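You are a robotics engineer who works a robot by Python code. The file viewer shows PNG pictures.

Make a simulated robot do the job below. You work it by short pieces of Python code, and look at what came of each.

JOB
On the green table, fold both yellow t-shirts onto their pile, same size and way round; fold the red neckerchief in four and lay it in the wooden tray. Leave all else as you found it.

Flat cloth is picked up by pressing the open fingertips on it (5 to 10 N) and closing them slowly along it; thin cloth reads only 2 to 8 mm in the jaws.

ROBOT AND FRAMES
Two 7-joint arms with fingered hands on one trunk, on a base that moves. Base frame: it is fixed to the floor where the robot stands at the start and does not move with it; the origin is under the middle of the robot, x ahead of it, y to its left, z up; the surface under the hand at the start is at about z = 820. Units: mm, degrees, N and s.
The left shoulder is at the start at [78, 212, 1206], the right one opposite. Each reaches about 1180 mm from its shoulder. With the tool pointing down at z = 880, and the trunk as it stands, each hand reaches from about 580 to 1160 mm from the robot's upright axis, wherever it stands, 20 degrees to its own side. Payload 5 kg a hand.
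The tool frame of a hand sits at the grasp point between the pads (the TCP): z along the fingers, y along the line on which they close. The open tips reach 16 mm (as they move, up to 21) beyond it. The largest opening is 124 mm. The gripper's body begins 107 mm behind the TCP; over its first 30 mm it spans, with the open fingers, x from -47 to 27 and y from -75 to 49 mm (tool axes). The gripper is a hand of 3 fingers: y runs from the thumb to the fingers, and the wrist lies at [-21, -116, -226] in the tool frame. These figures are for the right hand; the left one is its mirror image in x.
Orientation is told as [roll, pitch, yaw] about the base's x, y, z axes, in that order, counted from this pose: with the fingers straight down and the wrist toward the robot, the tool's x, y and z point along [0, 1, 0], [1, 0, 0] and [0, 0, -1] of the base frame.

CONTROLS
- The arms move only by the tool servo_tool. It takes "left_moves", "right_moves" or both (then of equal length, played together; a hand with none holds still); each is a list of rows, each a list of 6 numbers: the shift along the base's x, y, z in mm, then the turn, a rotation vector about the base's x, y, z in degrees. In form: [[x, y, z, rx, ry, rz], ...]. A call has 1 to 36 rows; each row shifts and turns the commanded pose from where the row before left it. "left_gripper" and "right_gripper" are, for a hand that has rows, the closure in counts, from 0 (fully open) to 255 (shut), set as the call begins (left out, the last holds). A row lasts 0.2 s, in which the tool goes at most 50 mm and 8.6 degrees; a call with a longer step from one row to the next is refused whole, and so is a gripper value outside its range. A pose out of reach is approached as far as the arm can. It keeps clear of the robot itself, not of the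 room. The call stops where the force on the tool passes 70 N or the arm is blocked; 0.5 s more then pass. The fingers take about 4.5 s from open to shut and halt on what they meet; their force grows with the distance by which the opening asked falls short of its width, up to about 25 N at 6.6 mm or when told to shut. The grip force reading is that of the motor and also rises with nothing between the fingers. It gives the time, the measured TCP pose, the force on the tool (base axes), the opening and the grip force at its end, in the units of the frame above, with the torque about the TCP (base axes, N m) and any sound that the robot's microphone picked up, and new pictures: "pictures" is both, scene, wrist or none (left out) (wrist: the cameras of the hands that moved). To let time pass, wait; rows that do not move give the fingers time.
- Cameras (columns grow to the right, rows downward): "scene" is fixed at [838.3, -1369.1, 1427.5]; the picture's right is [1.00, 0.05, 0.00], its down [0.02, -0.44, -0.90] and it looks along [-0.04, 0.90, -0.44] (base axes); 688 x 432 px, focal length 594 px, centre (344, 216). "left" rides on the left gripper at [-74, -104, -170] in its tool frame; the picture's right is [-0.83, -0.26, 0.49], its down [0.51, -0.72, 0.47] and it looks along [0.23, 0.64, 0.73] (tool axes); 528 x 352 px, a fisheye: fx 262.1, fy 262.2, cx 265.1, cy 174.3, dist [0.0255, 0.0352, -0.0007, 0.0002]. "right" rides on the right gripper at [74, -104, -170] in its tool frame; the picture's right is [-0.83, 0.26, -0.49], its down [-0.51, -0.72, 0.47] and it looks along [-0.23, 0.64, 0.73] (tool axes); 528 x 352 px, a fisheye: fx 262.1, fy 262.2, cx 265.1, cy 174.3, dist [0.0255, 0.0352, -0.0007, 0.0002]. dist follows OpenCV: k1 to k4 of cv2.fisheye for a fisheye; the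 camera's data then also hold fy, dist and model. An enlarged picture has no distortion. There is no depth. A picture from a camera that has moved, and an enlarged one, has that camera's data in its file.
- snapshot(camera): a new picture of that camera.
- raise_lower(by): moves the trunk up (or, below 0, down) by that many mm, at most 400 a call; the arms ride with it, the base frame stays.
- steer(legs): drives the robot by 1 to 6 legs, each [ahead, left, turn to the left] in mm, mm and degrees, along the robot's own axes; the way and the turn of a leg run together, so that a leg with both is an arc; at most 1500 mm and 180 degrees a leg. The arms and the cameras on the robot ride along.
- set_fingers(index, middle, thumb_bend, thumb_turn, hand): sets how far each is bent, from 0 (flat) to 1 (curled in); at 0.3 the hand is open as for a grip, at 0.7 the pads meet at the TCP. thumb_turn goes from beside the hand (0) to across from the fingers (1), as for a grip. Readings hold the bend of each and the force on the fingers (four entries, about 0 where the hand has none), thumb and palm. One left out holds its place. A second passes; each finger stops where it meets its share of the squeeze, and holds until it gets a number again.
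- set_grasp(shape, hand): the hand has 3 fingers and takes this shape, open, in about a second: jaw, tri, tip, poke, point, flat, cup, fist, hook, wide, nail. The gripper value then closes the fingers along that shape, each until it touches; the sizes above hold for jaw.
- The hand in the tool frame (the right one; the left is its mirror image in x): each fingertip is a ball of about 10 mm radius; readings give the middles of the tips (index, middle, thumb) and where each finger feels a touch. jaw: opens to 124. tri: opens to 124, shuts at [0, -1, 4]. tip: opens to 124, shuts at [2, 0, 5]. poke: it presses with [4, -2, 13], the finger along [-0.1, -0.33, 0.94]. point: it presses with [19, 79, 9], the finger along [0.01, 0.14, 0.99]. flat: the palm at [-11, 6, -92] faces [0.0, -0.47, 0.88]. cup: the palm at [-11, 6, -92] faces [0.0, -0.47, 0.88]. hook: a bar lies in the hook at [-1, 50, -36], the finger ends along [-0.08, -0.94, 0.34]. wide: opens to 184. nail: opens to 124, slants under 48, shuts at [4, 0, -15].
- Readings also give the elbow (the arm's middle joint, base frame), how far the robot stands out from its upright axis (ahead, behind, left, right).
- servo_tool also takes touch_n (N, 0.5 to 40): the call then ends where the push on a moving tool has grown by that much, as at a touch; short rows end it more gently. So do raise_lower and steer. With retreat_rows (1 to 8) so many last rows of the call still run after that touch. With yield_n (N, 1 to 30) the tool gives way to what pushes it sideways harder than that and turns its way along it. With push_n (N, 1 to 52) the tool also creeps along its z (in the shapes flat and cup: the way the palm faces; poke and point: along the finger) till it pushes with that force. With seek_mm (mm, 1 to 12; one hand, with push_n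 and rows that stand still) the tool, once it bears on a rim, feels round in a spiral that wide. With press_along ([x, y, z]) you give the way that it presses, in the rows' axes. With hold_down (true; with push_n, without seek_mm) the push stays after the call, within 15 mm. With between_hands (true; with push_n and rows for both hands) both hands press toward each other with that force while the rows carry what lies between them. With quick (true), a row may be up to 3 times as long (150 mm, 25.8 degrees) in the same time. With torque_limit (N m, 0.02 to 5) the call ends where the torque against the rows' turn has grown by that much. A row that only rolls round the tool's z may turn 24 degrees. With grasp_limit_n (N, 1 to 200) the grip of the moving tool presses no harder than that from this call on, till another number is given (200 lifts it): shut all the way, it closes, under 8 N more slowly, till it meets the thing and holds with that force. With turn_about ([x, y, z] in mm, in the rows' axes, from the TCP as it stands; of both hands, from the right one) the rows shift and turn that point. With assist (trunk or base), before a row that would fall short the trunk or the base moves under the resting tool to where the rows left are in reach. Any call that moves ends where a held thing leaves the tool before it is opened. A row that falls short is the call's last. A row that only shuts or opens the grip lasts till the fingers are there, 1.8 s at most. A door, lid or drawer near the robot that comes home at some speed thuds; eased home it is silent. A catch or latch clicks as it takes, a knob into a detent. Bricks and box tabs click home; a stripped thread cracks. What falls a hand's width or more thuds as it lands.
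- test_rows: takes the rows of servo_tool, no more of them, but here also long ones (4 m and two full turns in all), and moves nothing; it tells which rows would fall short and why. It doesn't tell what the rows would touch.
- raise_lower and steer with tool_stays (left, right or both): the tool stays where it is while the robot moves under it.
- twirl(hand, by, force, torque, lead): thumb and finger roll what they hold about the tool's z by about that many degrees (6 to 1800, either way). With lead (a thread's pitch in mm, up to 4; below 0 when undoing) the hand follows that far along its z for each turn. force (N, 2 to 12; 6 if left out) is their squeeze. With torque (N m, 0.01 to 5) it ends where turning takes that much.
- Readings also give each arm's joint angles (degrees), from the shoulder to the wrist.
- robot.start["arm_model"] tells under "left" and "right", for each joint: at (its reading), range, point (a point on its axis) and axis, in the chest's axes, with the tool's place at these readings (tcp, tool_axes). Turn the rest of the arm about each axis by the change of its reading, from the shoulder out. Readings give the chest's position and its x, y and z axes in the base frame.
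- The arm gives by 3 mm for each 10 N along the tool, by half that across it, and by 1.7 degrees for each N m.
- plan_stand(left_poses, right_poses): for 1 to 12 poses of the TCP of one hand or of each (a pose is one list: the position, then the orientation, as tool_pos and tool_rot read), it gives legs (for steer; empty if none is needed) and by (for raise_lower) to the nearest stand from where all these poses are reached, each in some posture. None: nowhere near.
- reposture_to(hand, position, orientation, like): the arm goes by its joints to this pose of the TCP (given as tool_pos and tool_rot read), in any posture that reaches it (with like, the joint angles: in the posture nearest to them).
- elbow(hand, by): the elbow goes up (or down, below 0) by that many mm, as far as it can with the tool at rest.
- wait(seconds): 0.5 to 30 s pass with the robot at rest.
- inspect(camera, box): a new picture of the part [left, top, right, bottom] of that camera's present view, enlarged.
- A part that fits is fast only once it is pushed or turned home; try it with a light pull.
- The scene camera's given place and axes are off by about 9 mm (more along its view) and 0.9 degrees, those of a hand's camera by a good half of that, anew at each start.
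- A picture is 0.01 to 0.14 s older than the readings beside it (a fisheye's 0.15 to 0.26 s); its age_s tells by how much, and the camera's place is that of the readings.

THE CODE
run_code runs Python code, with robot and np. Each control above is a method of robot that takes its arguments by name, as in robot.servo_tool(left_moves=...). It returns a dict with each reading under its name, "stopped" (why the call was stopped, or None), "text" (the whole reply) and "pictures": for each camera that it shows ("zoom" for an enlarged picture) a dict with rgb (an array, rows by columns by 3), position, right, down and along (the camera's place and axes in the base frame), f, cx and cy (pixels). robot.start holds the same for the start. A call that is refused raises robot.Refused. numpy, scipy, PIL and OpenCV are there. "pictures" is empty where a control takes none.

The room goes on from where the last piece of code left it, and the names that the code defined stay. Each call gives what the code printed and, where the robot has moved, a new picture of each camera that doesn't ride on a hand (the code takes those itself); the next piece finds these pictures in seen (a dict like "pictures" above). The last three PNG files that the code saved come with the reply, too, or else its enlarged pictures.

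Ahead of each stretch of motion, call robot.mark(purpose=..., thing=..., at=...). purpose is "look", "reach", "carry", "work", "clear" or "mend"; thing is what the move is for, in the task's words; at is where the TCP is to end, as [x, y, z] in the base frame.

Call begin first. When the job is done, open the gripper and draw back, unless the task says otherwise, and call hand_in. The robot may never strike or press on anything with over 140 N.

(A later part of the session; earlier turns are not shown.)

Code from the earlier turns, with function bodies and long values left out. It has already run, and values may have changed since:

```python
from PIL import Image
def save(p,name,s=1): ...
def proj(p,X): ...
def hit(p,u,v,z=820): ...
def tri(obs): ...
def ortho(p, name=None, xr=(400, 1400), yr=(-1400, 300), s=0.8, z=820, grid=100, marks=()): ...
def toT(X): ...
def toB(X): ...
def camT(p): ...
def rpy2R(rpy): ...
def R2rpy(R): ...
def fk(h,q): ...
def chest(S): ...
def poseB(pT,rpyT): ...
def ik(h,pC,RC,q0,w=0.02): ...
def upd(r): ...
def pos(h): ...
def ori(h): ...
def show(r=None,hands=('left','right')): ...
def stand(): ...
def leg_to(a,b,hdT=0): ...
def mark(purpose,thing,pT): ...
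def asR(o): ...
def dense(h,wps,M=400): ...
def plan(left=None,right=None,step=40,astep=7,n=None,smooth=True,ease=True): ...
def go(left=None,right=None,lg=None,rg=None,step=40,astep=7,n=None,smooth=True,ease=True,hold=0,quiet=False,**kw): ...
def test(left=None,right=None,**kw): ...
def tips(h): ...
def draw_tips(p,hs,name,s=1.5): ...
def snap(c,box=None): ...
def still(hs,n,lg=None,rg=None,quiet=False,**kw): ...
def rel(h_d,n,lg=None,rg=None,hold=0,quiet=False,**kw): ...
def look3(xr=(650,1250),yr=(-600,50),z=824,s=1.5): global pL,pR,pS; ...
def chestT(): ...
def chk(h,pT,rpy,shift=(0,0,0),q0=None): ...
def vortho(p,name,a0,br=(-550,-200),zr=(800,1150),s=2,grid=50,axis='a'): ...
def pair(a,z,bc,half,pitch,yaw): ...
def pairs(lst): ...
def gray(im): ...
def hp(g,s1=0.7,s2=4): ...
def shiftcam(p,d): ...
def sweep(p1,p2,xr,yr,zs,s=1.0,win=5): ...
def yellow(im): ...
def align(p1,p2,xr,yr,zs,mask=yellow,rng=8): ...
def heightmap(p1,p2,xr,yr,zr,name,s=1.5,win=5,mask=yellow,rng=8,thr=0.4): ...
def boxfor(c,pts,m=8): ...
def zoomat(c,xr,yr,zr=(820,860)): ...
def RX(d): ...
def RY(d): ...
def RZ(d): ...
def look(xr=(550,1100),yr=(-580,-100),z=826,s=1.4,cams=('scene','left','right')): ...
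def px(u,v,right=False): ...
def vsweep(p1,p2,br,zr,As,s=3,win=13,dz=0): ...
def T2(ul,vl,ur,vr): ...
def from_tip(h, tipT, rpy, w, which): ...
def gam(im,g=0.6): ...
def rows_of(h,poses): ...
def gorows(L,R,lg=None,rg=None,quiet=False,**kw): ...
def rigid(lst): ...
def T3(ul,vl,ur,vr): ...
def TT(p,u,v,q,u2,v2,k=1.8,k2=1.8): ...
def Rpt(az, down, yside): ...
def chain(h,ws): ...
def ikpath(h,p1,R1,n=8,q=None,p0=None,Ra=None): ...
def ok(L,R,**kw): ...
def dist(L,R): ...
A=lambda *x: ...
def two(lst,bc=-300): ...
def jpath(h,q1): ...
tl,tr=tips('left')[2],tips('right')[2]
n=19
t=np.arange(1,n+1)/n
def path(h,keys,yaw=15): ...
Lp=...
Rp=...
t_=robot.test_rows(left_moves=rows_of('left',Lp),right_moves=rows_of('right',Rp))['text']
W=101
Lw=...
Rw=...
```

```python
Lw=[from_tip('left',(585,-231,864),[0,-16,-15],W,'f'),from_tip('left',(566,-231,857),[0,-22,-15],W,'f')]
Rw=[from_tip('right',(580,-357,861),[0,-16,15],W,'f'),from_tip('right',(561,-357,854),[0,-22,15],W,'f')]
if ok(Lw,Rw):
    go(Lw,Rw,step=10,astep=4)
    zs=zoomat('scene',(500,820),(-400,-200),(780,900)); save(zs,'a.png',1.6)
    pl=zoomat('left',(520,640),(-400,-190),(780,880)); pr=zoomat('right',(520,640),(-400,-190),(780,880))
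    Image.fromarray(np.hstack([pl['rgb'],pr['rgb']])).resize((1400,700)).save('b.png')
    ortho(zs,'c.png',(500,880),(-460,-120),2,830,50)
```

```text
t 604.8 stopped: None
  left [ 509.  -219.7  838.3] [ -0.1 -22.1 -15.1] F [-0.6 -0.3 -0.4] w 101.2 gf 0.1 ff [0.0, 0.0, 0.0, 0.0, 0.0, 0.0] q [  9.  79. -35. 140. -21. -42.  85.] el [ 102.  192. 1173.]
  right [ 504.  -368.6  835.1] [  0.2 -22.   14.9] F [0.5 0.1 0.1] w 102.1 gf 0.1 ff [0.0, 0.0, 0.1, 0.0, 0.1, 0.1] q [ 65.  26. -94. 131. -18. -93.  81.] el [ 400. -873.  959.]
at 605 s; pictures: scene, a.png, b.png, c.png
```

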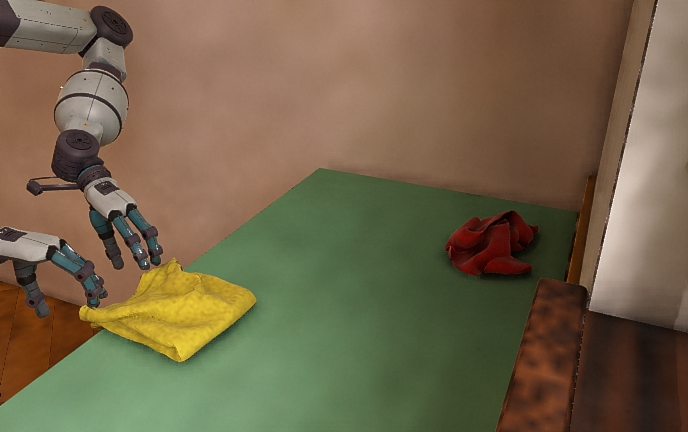

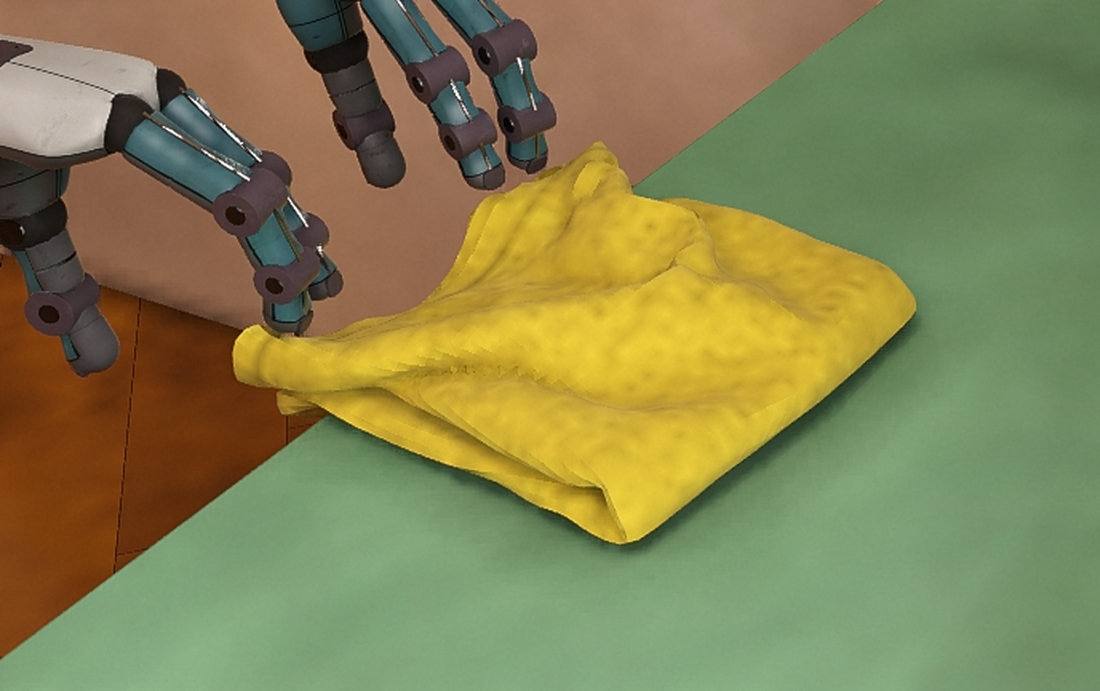

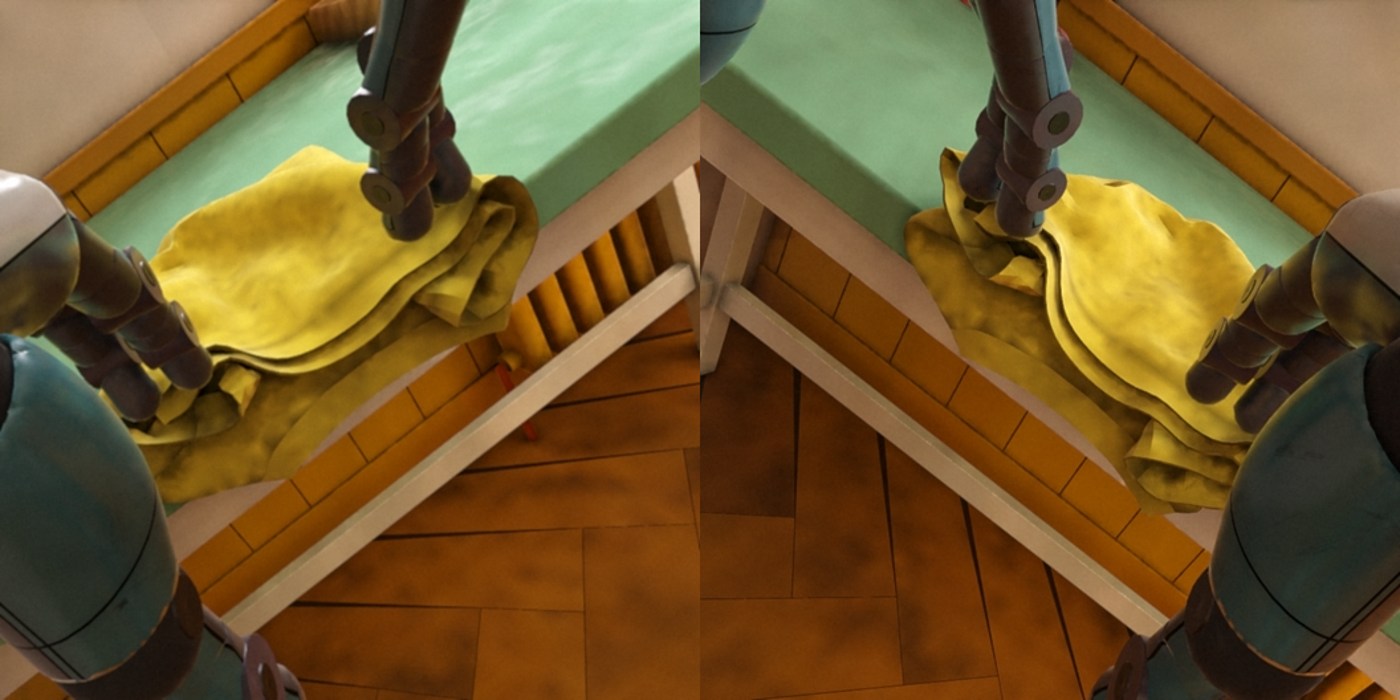

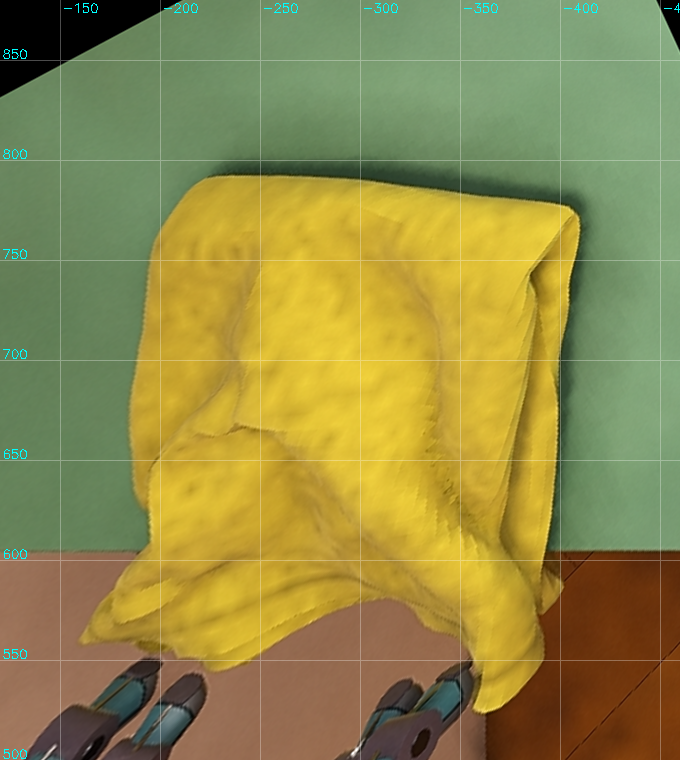

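```python
show()
```

```text
t 604.8 stopped: None
  left [ 509.  -219.7  838.3] [ -0.1 -22.1 -15.1] F [-0.6 -0.3 -0.4] w 101.2 gf 0.1 ff [0.0, 0.0, 0.0, 0.0, 0.0, 0.0] q [  9.  79. -35. 140. -21. -42.  85.] el [ 102.  192. 1173.]
  right [ 504.  -368.6  835.1] [  0.2 -22.   14.9] F [0.5 0.1 0.1] w 102.1 gf 0.1 ff [0.0, 0.0, 0.1, 0.0, 0.1, 0.1] q [ 65.  26. -94. 131. -18. -93.  81.] el [ 400. -873.  959.]
at 605 s; pictures: none, as the robot has not moved
```

```python
ps=zoomat('scene',(480,850),(-450,-150),(740,900)); pl=snap('left'); pr=snap('right')
Image.fromarray(ps['rgb']).resize((ps['rgb'].shape[1]*1,ps['rgb'].shape[0]*1)).save('a.png')
Image.fromarray(np.hstack([pl['rgb'],pr['rgb']])).resize((2112,704),Image.BICUBIC).save('b.png')
print(ps['rgb'].shape, ps['position'], pl['position'], pr['position'])
```

```text
(432, 688, 3) [1296.4948989  -952.45744217 1427.5       ] [ 335.089788   -249.22957285  959.23092   ] [ 329.94064977 -346.1309163   955.20554   ]
at 605 s; pictures: a.png
```

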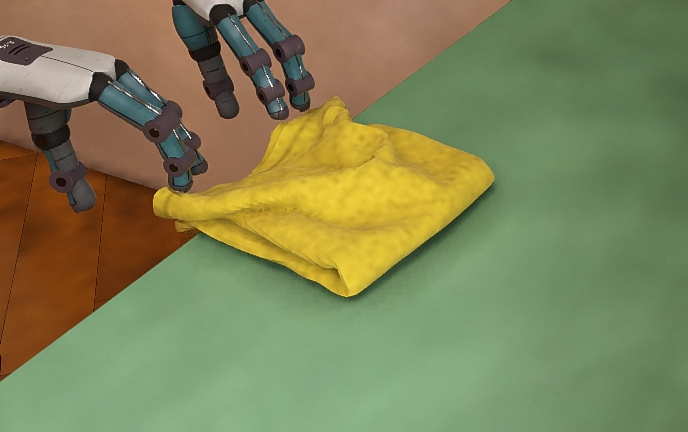

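View b.png

```text
The path b.png is not an absolute path, it should start with `/`. Maybe you meant /b.png?
```

```python
zl=zoomat('left',(500,800),(-430,-170),(780,880)); zr=zoomat('right',(500,800),(-430,-170),(780,880))
Image.fromarray(np.hstack([zl['rgb'],zr['rgb']])).resize((int(2*zl['rgb'].shape[1]*1.6),int(zl['rgb'].shape[0]*1.6)),Image.BICUBIC).save('c.png')
print(zl['rgb'].shape)
```

```text
(528, 528, 3)
at 605 s; pictures: c.png
```

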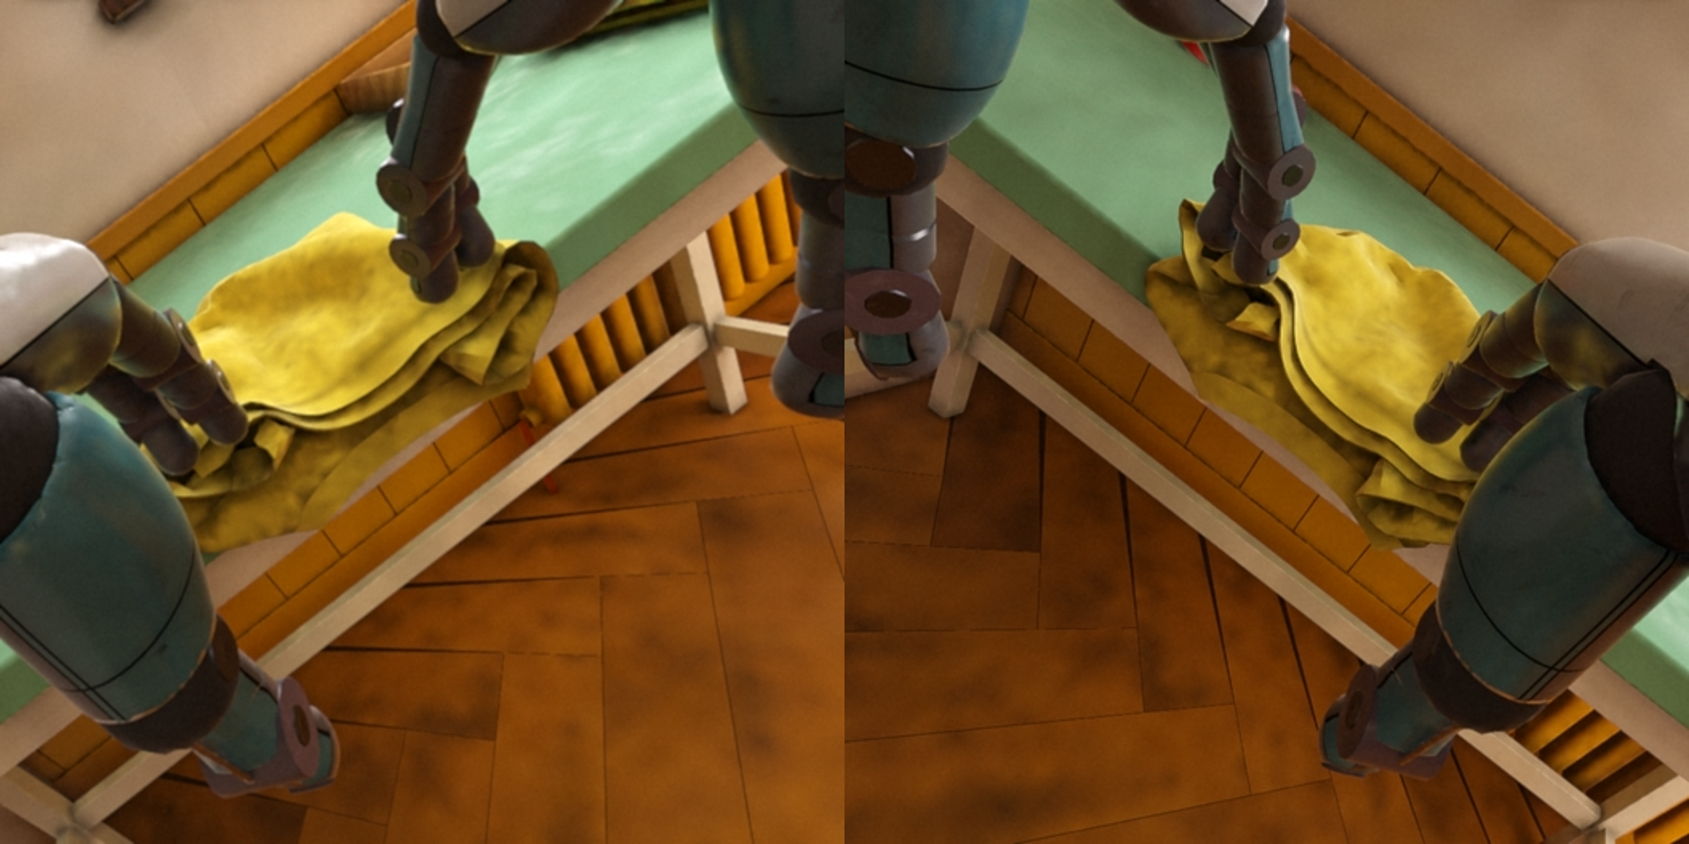

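```python
zl=zoomat('left',(540,620),(-420,-180),(780,880)); zr=zoomat('right',(540,620),(-420,-180),(780,880))
im1=vortho(zl,None,570,(-440,-160),(740,900),3,20); im2=vortho(zr,None,570,(-440,-160),(740,900),3,20)
Image.fromarray(gam(np.vstack([im1,im2]),0.7)).resize((1260,1440),Image.BICUBIC).save('c.png')
```

```text
at 605 s; pictures: c.png
```

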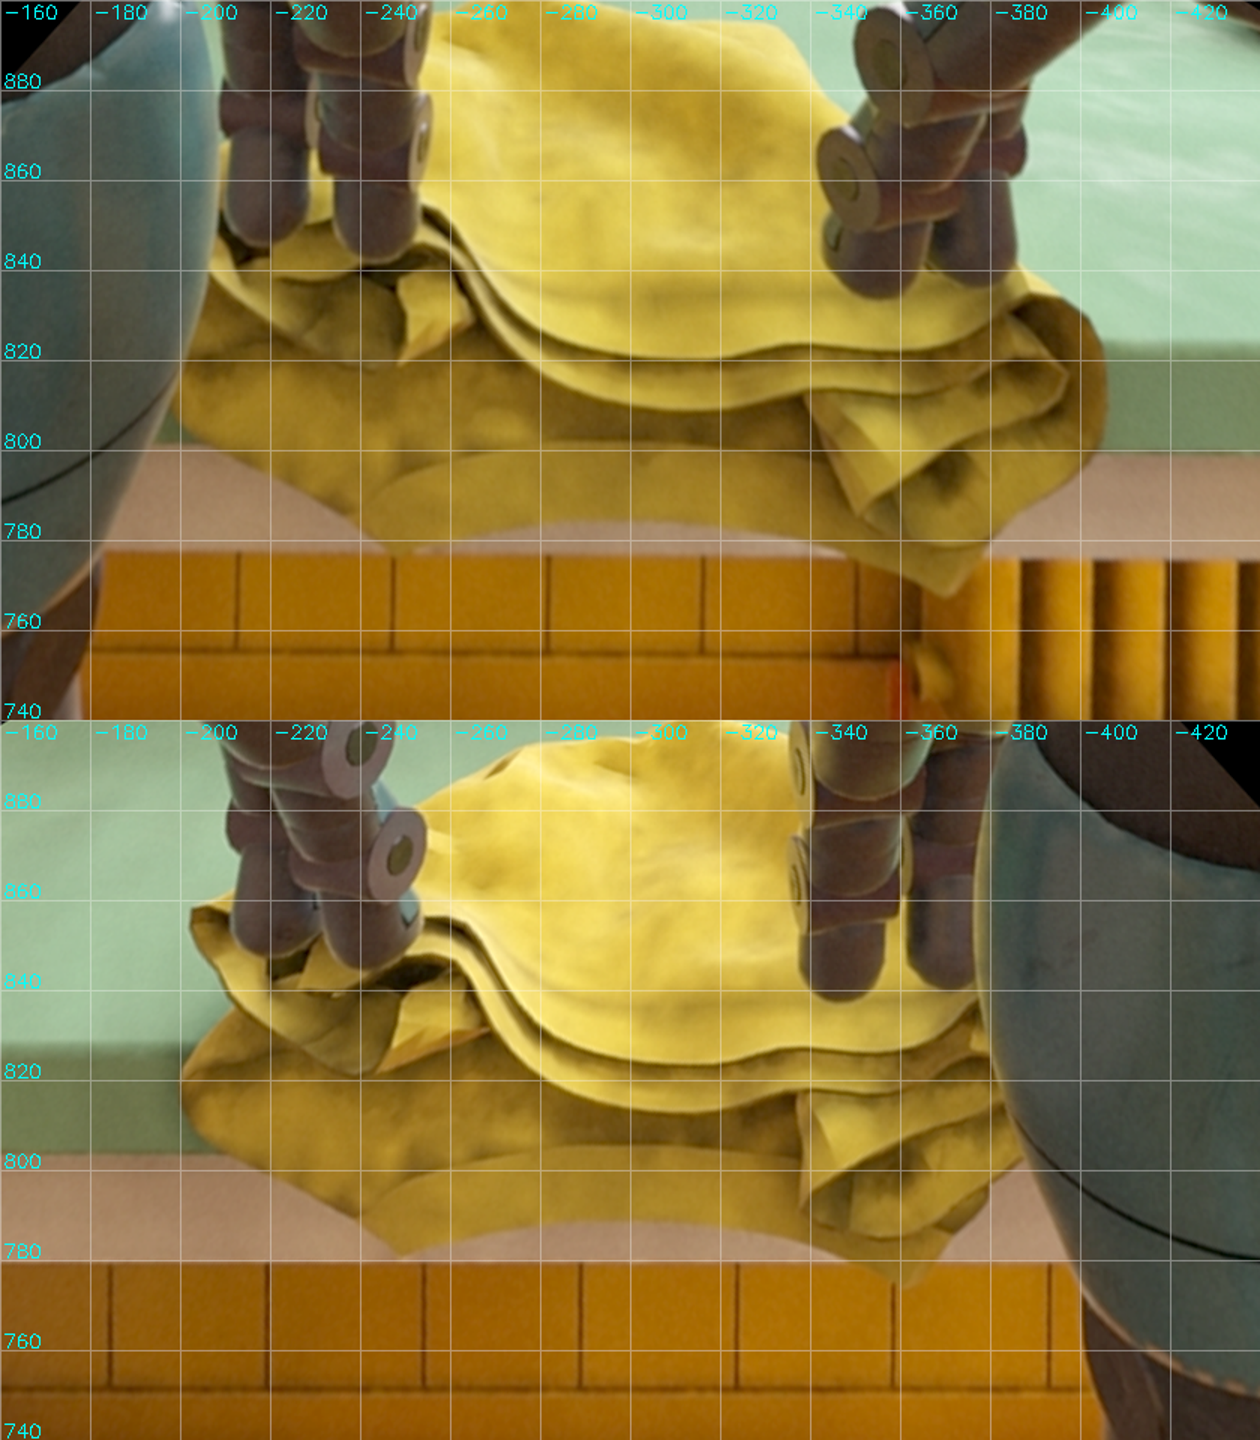

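```python
def VT(x1,y1,x2,y2,a0=570,b0=-160,z0=900,s=4.5,H=720,p=None,q=None):
    p=p or zl; q=q or zr
    X1=np.array([a0,b0-x1/s,z0-y1/s]); X2=np.array([a0,b0-x2/s,z0-(y2-H)/s])
    u1=proj(p,X1); u2=proj(q,X2)
    X,e=tri([(p,*u1),(q,*u2)]); return X.round(),np.round(e,1)
for nme,v in dict(collarR=(950,597,905,1287),collarL=(400,553,403,1259),shL=(172,400,181,1085),flapR=(866,512,803,1208),flapRtop=(806,395,801,1095),flapL=(401,363,384,1070),flapL2=(398,288,402,997),flapL3=(474,322,492,1030),bump=(425,203,440,915),fingL=(375,262,372,968),fingR=(880,298,843,1001)).items(): print(nme,*VT(*v))
print(tips('left')); print(tips('right'))
```

```text
collarR [ 549. -360.  787.] [2.1 2.1]
collarL [ 570. -249.  778.] [1.3 1.3]
shL [ 569. -199.  816.] [3.3 3.3]
flapR [ 540. -339.  810.] [1.5 1.5]
flapRtop [ 567. -338.  816.] [1.9 1.9]
flapL [ 560. -249.  827.] [1.1 1.1]
flapL2 [ 571. -249.  837.] [1.1 1.1]
flapL3 [ 579. -266.  825.] [1.3 1.3]
bump [ 578. -255.  852.] [0.9 0.9]
fingL [ 567. -244.  845.] [1.4 1.4]
fingR [ 552. -347.  845.] [1.3 1.3]
[[ 562.1 -243.4  856.7]
 [ 568.2 -218.6  857.3]
 [ 455.9 -205.9  812. ]]
[[ 557.  -345.4  853.3]
 [ 563.9 -369.3  853.2]
 [ 449.6 -382.9  808.6]]
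at 605 s; pictures: none, as the robot has not moved
```

```python
ps=zoomat('scene',(550,700),(-330,-190),(820,880)); save(ps,'a.png',2)
zl2=zoomat('left',(540,800),(-420,-180),(820,880)); zr2=zoomat('right',(540,800),(-420,-180),(820,880))
zz=zoomat('right',(560,620),(-280,-190),(815,870)); Image.fromarray(gam(zz['rgb'],0.7)).resize((1000,1000),Image.BICUBIC).save('b.png')
```

```text
at 605 s; pictures: a.png, b.png
```

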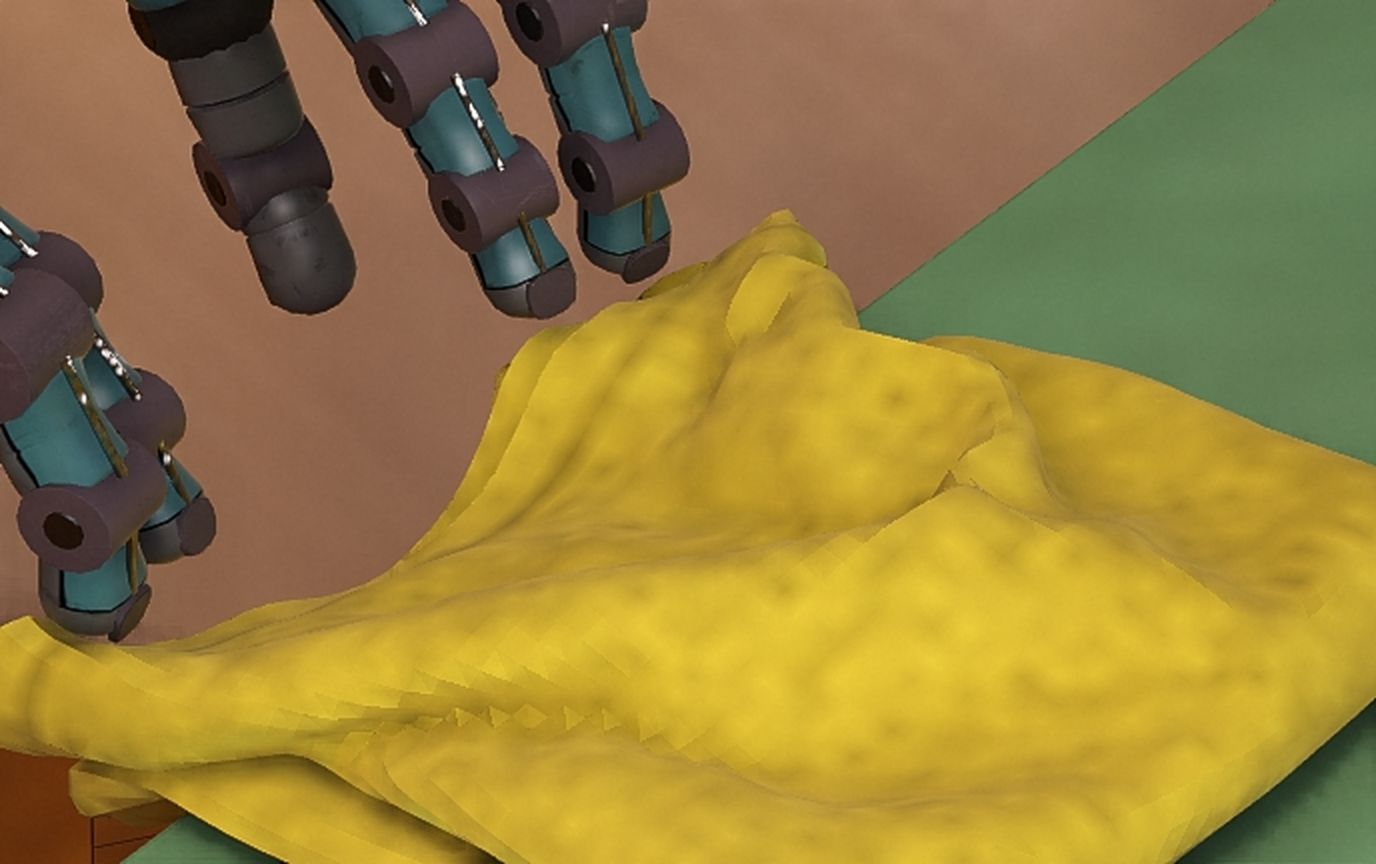

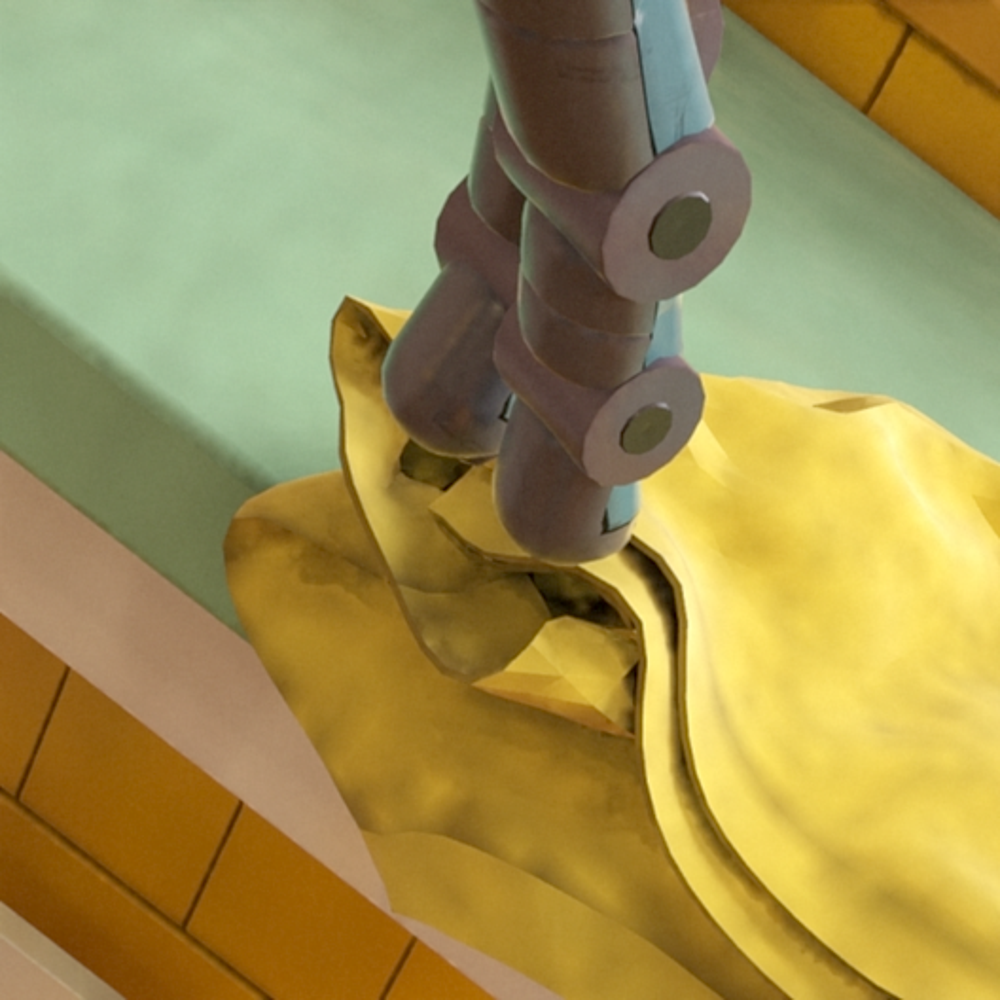

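```python
n=10; t=np.arange(1,n+1)/n
P1=path('left',[(0,456,-206,812,-22,101),(0.4,500,-212,808,-42,92),(0.75,545,-220,808,-52,72),(1,566,-225,813,-50,55)])
n=9; t=np.arange(1,n+1)/n
P2=path('left',[(0,566,-225,813,-50,55),(1,567,-225,823,-50,6)])
print(np.round(P1[-1]),np.round(P2[-1]))
tt=robot.test_rows(left_moves=rows_of('left',P1+P2))['text']; print(tt[:300])
if 'every row is in reach' in tt:
    mark('reach','yellow t-shirt',P1[-1][:3])
    gorows(P1,None,lg=143)
    print(tips('left'))
    ps=zoomat('scene',(520,700),(-330,-190),(790,880)); save(ps,'a.png',1.5)
    zz=zoomat('right',(540,620),(-280,-190),(800,880)); Image.fromarray(gam(zz['rgb'],0.7)).resize((900,900),Image.BICUBIC).save('b.png')
```

```text
[ 587. -231.  844.    0.  -50.  -15.] [ 573. -227.  835.    0.  -50.  -15.]
every row is in reach
left fingertips at the last pose, as now bent (base frame): [[475.0, -457.0, 878.0], [489.0, -437.0, 878.0], [417.0, -403.0, 786.0]]
t 607.2 stopped: None
  left [ 587.5 -230.9  843.7] [ -0.2 -49.9 -14.9] F [-0.9 -0.4 -0.6] w 55.8 gf 0.0 ff [0.1, 0.0, 0.1, 0.1, 0.0, 0.0] q [  2.  61. -26. 126. -72. -32. 115.] el [  45.  136. 1046.]
[[ 612.2 -245.9  868.5]
 [ 617.8 -224.   869.5]
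 [ 565.7 -225.6  813. ]]
at 607 s; pictures: scene, a.png, b.png
```

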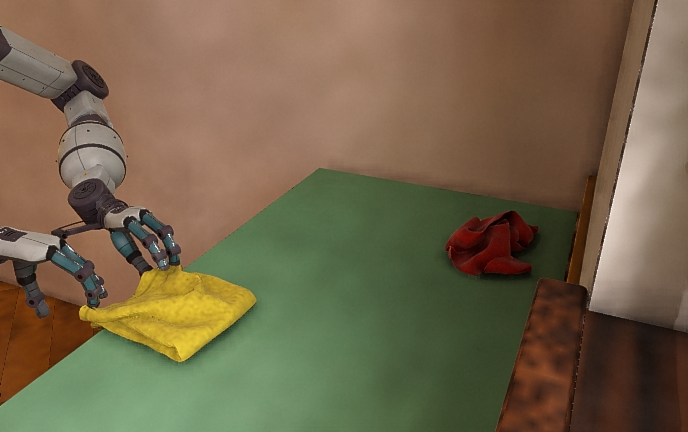

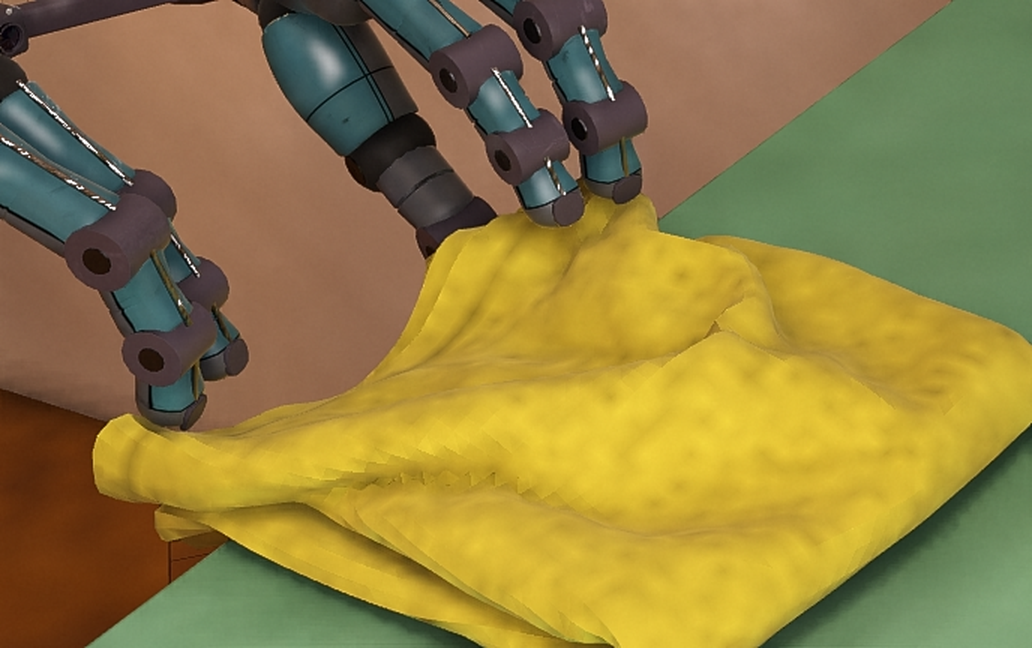

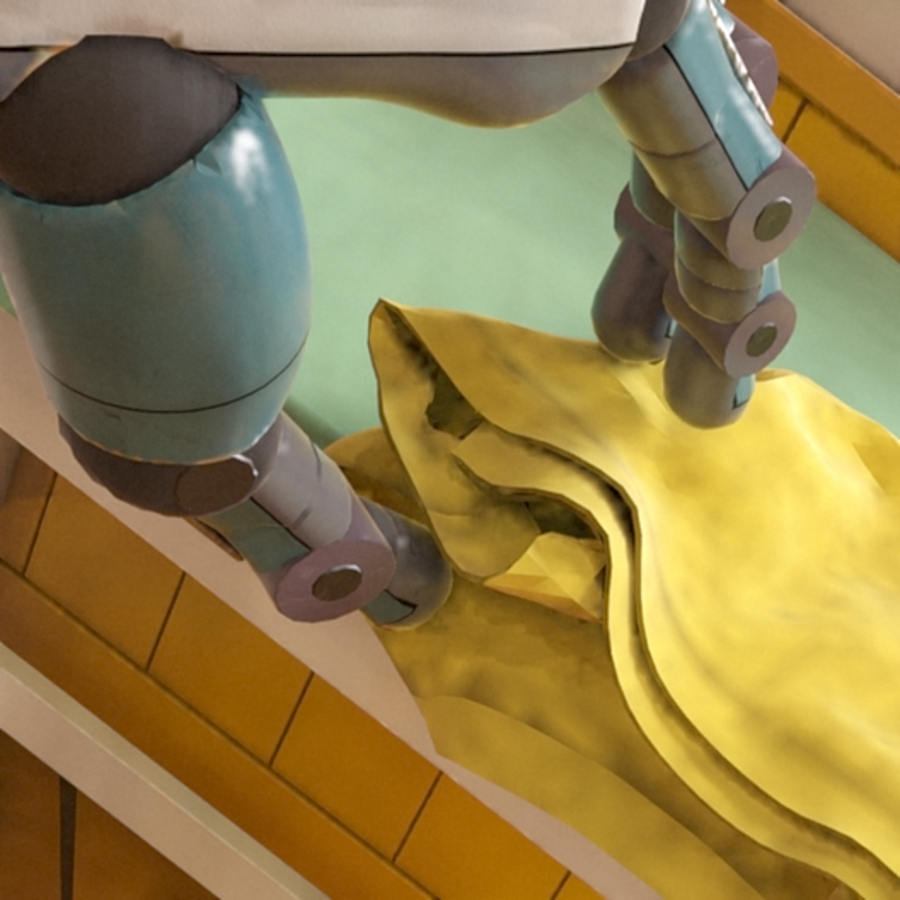

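```python
n=10; t=np.arange(1,n+1)/n
P2=path('left',[(0,566,-225,813,-50,55),(0.3,573,-229,816,-52,40),(0.9,573,-229,825,-54,6),(1,573,-229,825,-54,6)])
mark('reach','yellow t-shirt',P2[-1][:3])
gorows(P2+[P2[-1]]*2,None,lg=255,grasp_limit_n=12)
print(tips('left'))
ps=zoomat('scene',(520,800),(-400,-190),(790,880)); save(ps,'a.png',1.5)
zz=zoomat('right',(540,620),(-280,-190),(800,880)); Image.fromarray(gam(zz['rgb'],0.7)).resize((900,900),Image.BICUBIC).save('b.png')
```

```text
t 610.2 stopped: None
  left [ 577.7 -230.2  837.4] [ -0.1 -53.9 -14.9] F [-0.5 -0.5  0.3] w 0.0 gf 11.5 ff [0.0, 0.0, 0.0, 0.0, 0.0, 0.0] q [  0.  58. -26. 124. -85. -34. 124.] el [  29.  127. 1035.]
[[ 582.6 -240.8  837.9]
 [ 588.6 -217.8  837.7]
 [ 571.3 -228.7  821.4]]
at 611 s; pictures: scene, a.png, b.png
```

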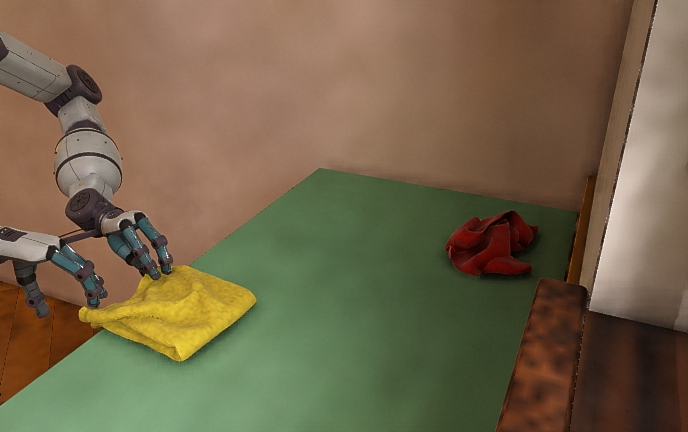

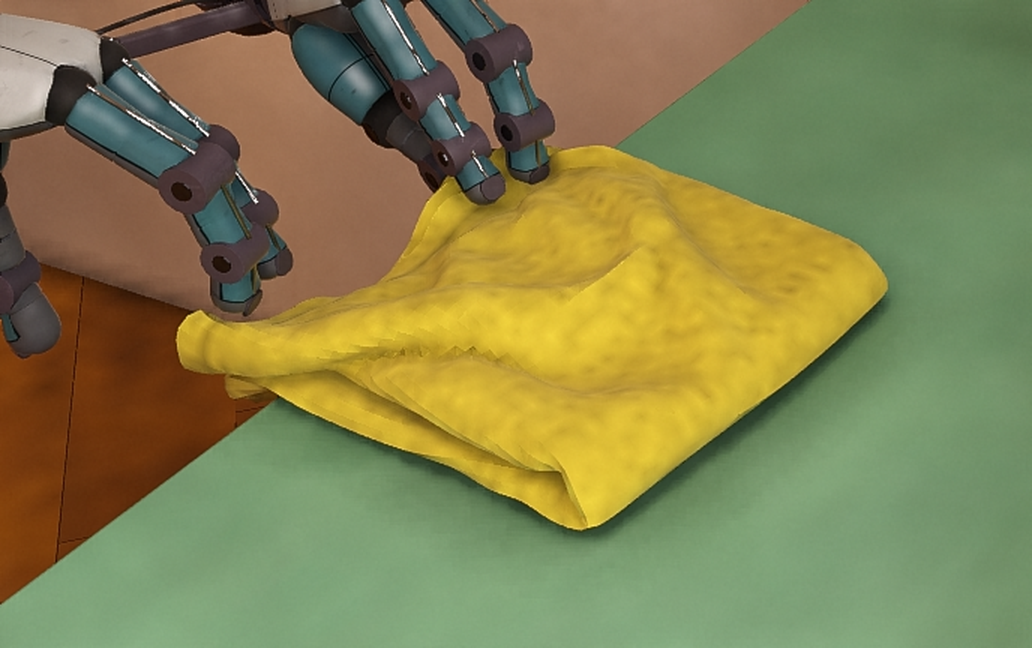

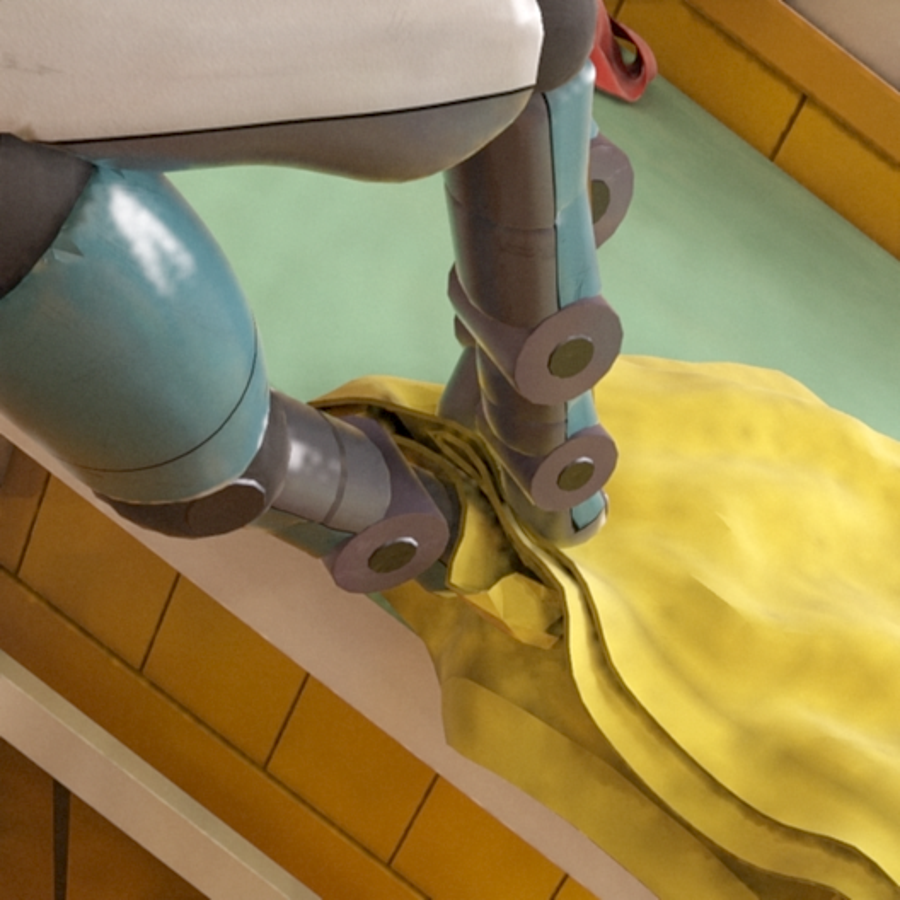

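```python
mark('work','yellow t-shirt',[541,-226,840])
go([[560,-228,842,0,-56,-15],[541,-226,840,0,-58,-15]],None,step=7)
print(tips('left'))
ps=zoomat('scene',(520,800),(-400,-190),(790,880)); save(ps,'a.png',1.5)
zz=zoomat('right',(520,620),(-300,-190),(780,880)); Image.fromarray(gam(zz['rgb'],0.7)).resize((900,900),Image.BICUBIC).save('b.png')
```

```text
t 612.5 stopped: None
  left [ 541.2 -226.   840. ] [  0.2 -58.3 -15.1] F [-0.9 -0.2 -1.1] w 0.0 gf 12.7 ff [0.1, 0.0, 0.0, 0.1, 0.0, 0.0] q [ -5.  60. -26. 124. -96. -41. 133.] el [  11.  133. 1051.]
[[ 547.  -237.4  842.3]
 [ 552.7 -212.2  842.4]
 [ 536.9 -224.4  825.4]]
at 613 s; pictures: scene, a.png, b.png
```

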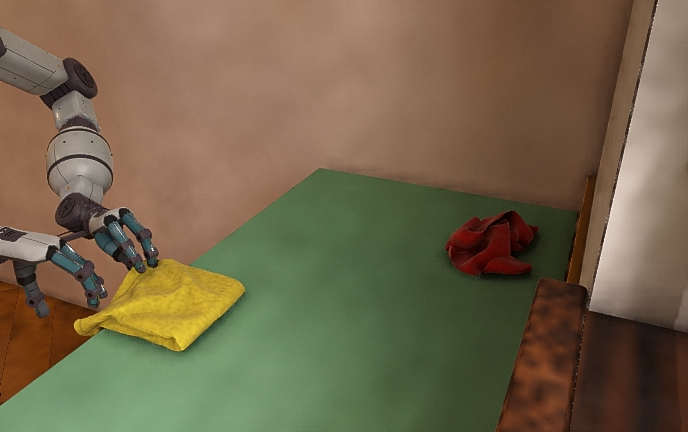

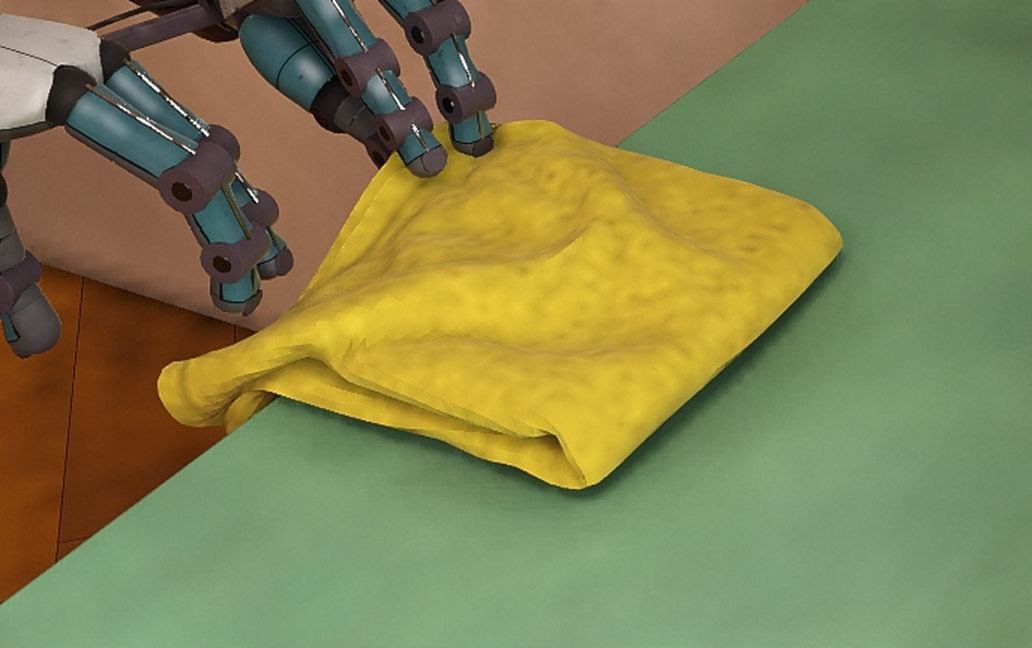

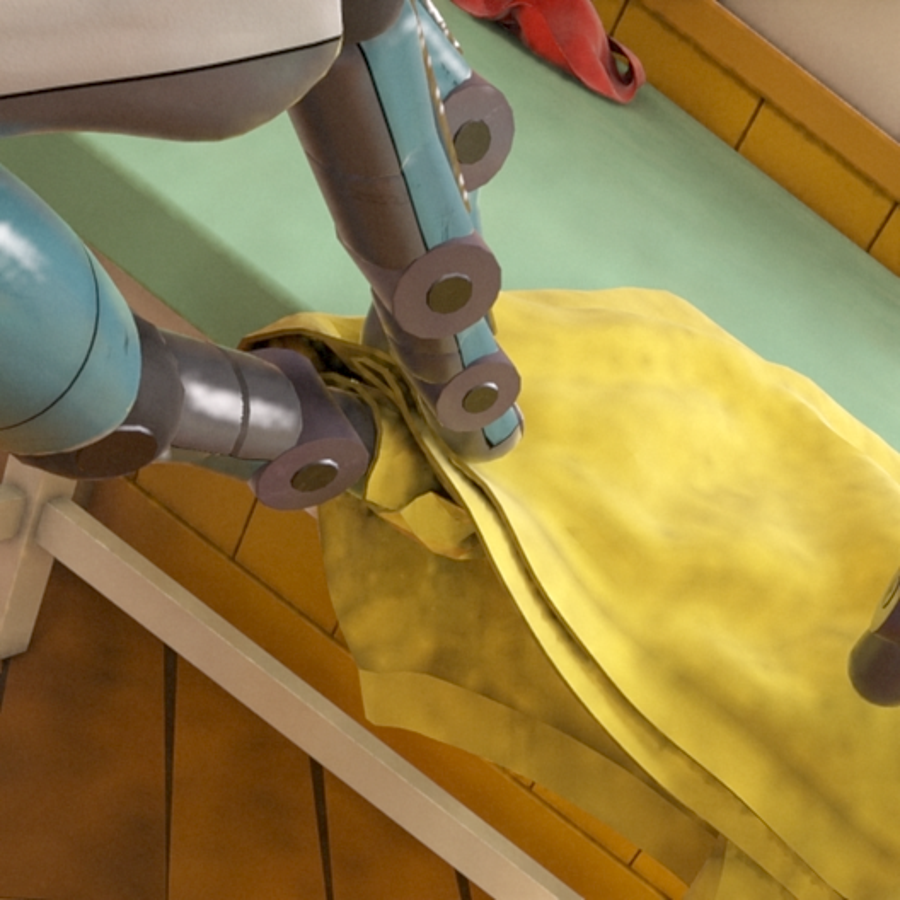

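```python
zl=zoomat('left',(530,600),(-420,-180),(740,860)); zr=zoomat('right',(530,600),(-420,-180),(740,860))
im1=vortho(zl,None,570,(-440,-160),(720,880),3,20); im2=vortho(zr,None,570,(-440,-160),(720,880),3,20)
Image.fromarray(gam(np.vstack([im1,im2]),0.7)).resize((1260,1440),Image.BICUBIC).save('c.png')
ps=zoomat('scene',(500,820),(-430,-170),(760,880))
Image.fromarray(ortho(ps,None,(480,830),(-450,-150),2.5,826,50)).save('a.png')
```

```text
at 613 s; pictures: c.png, a.png
```

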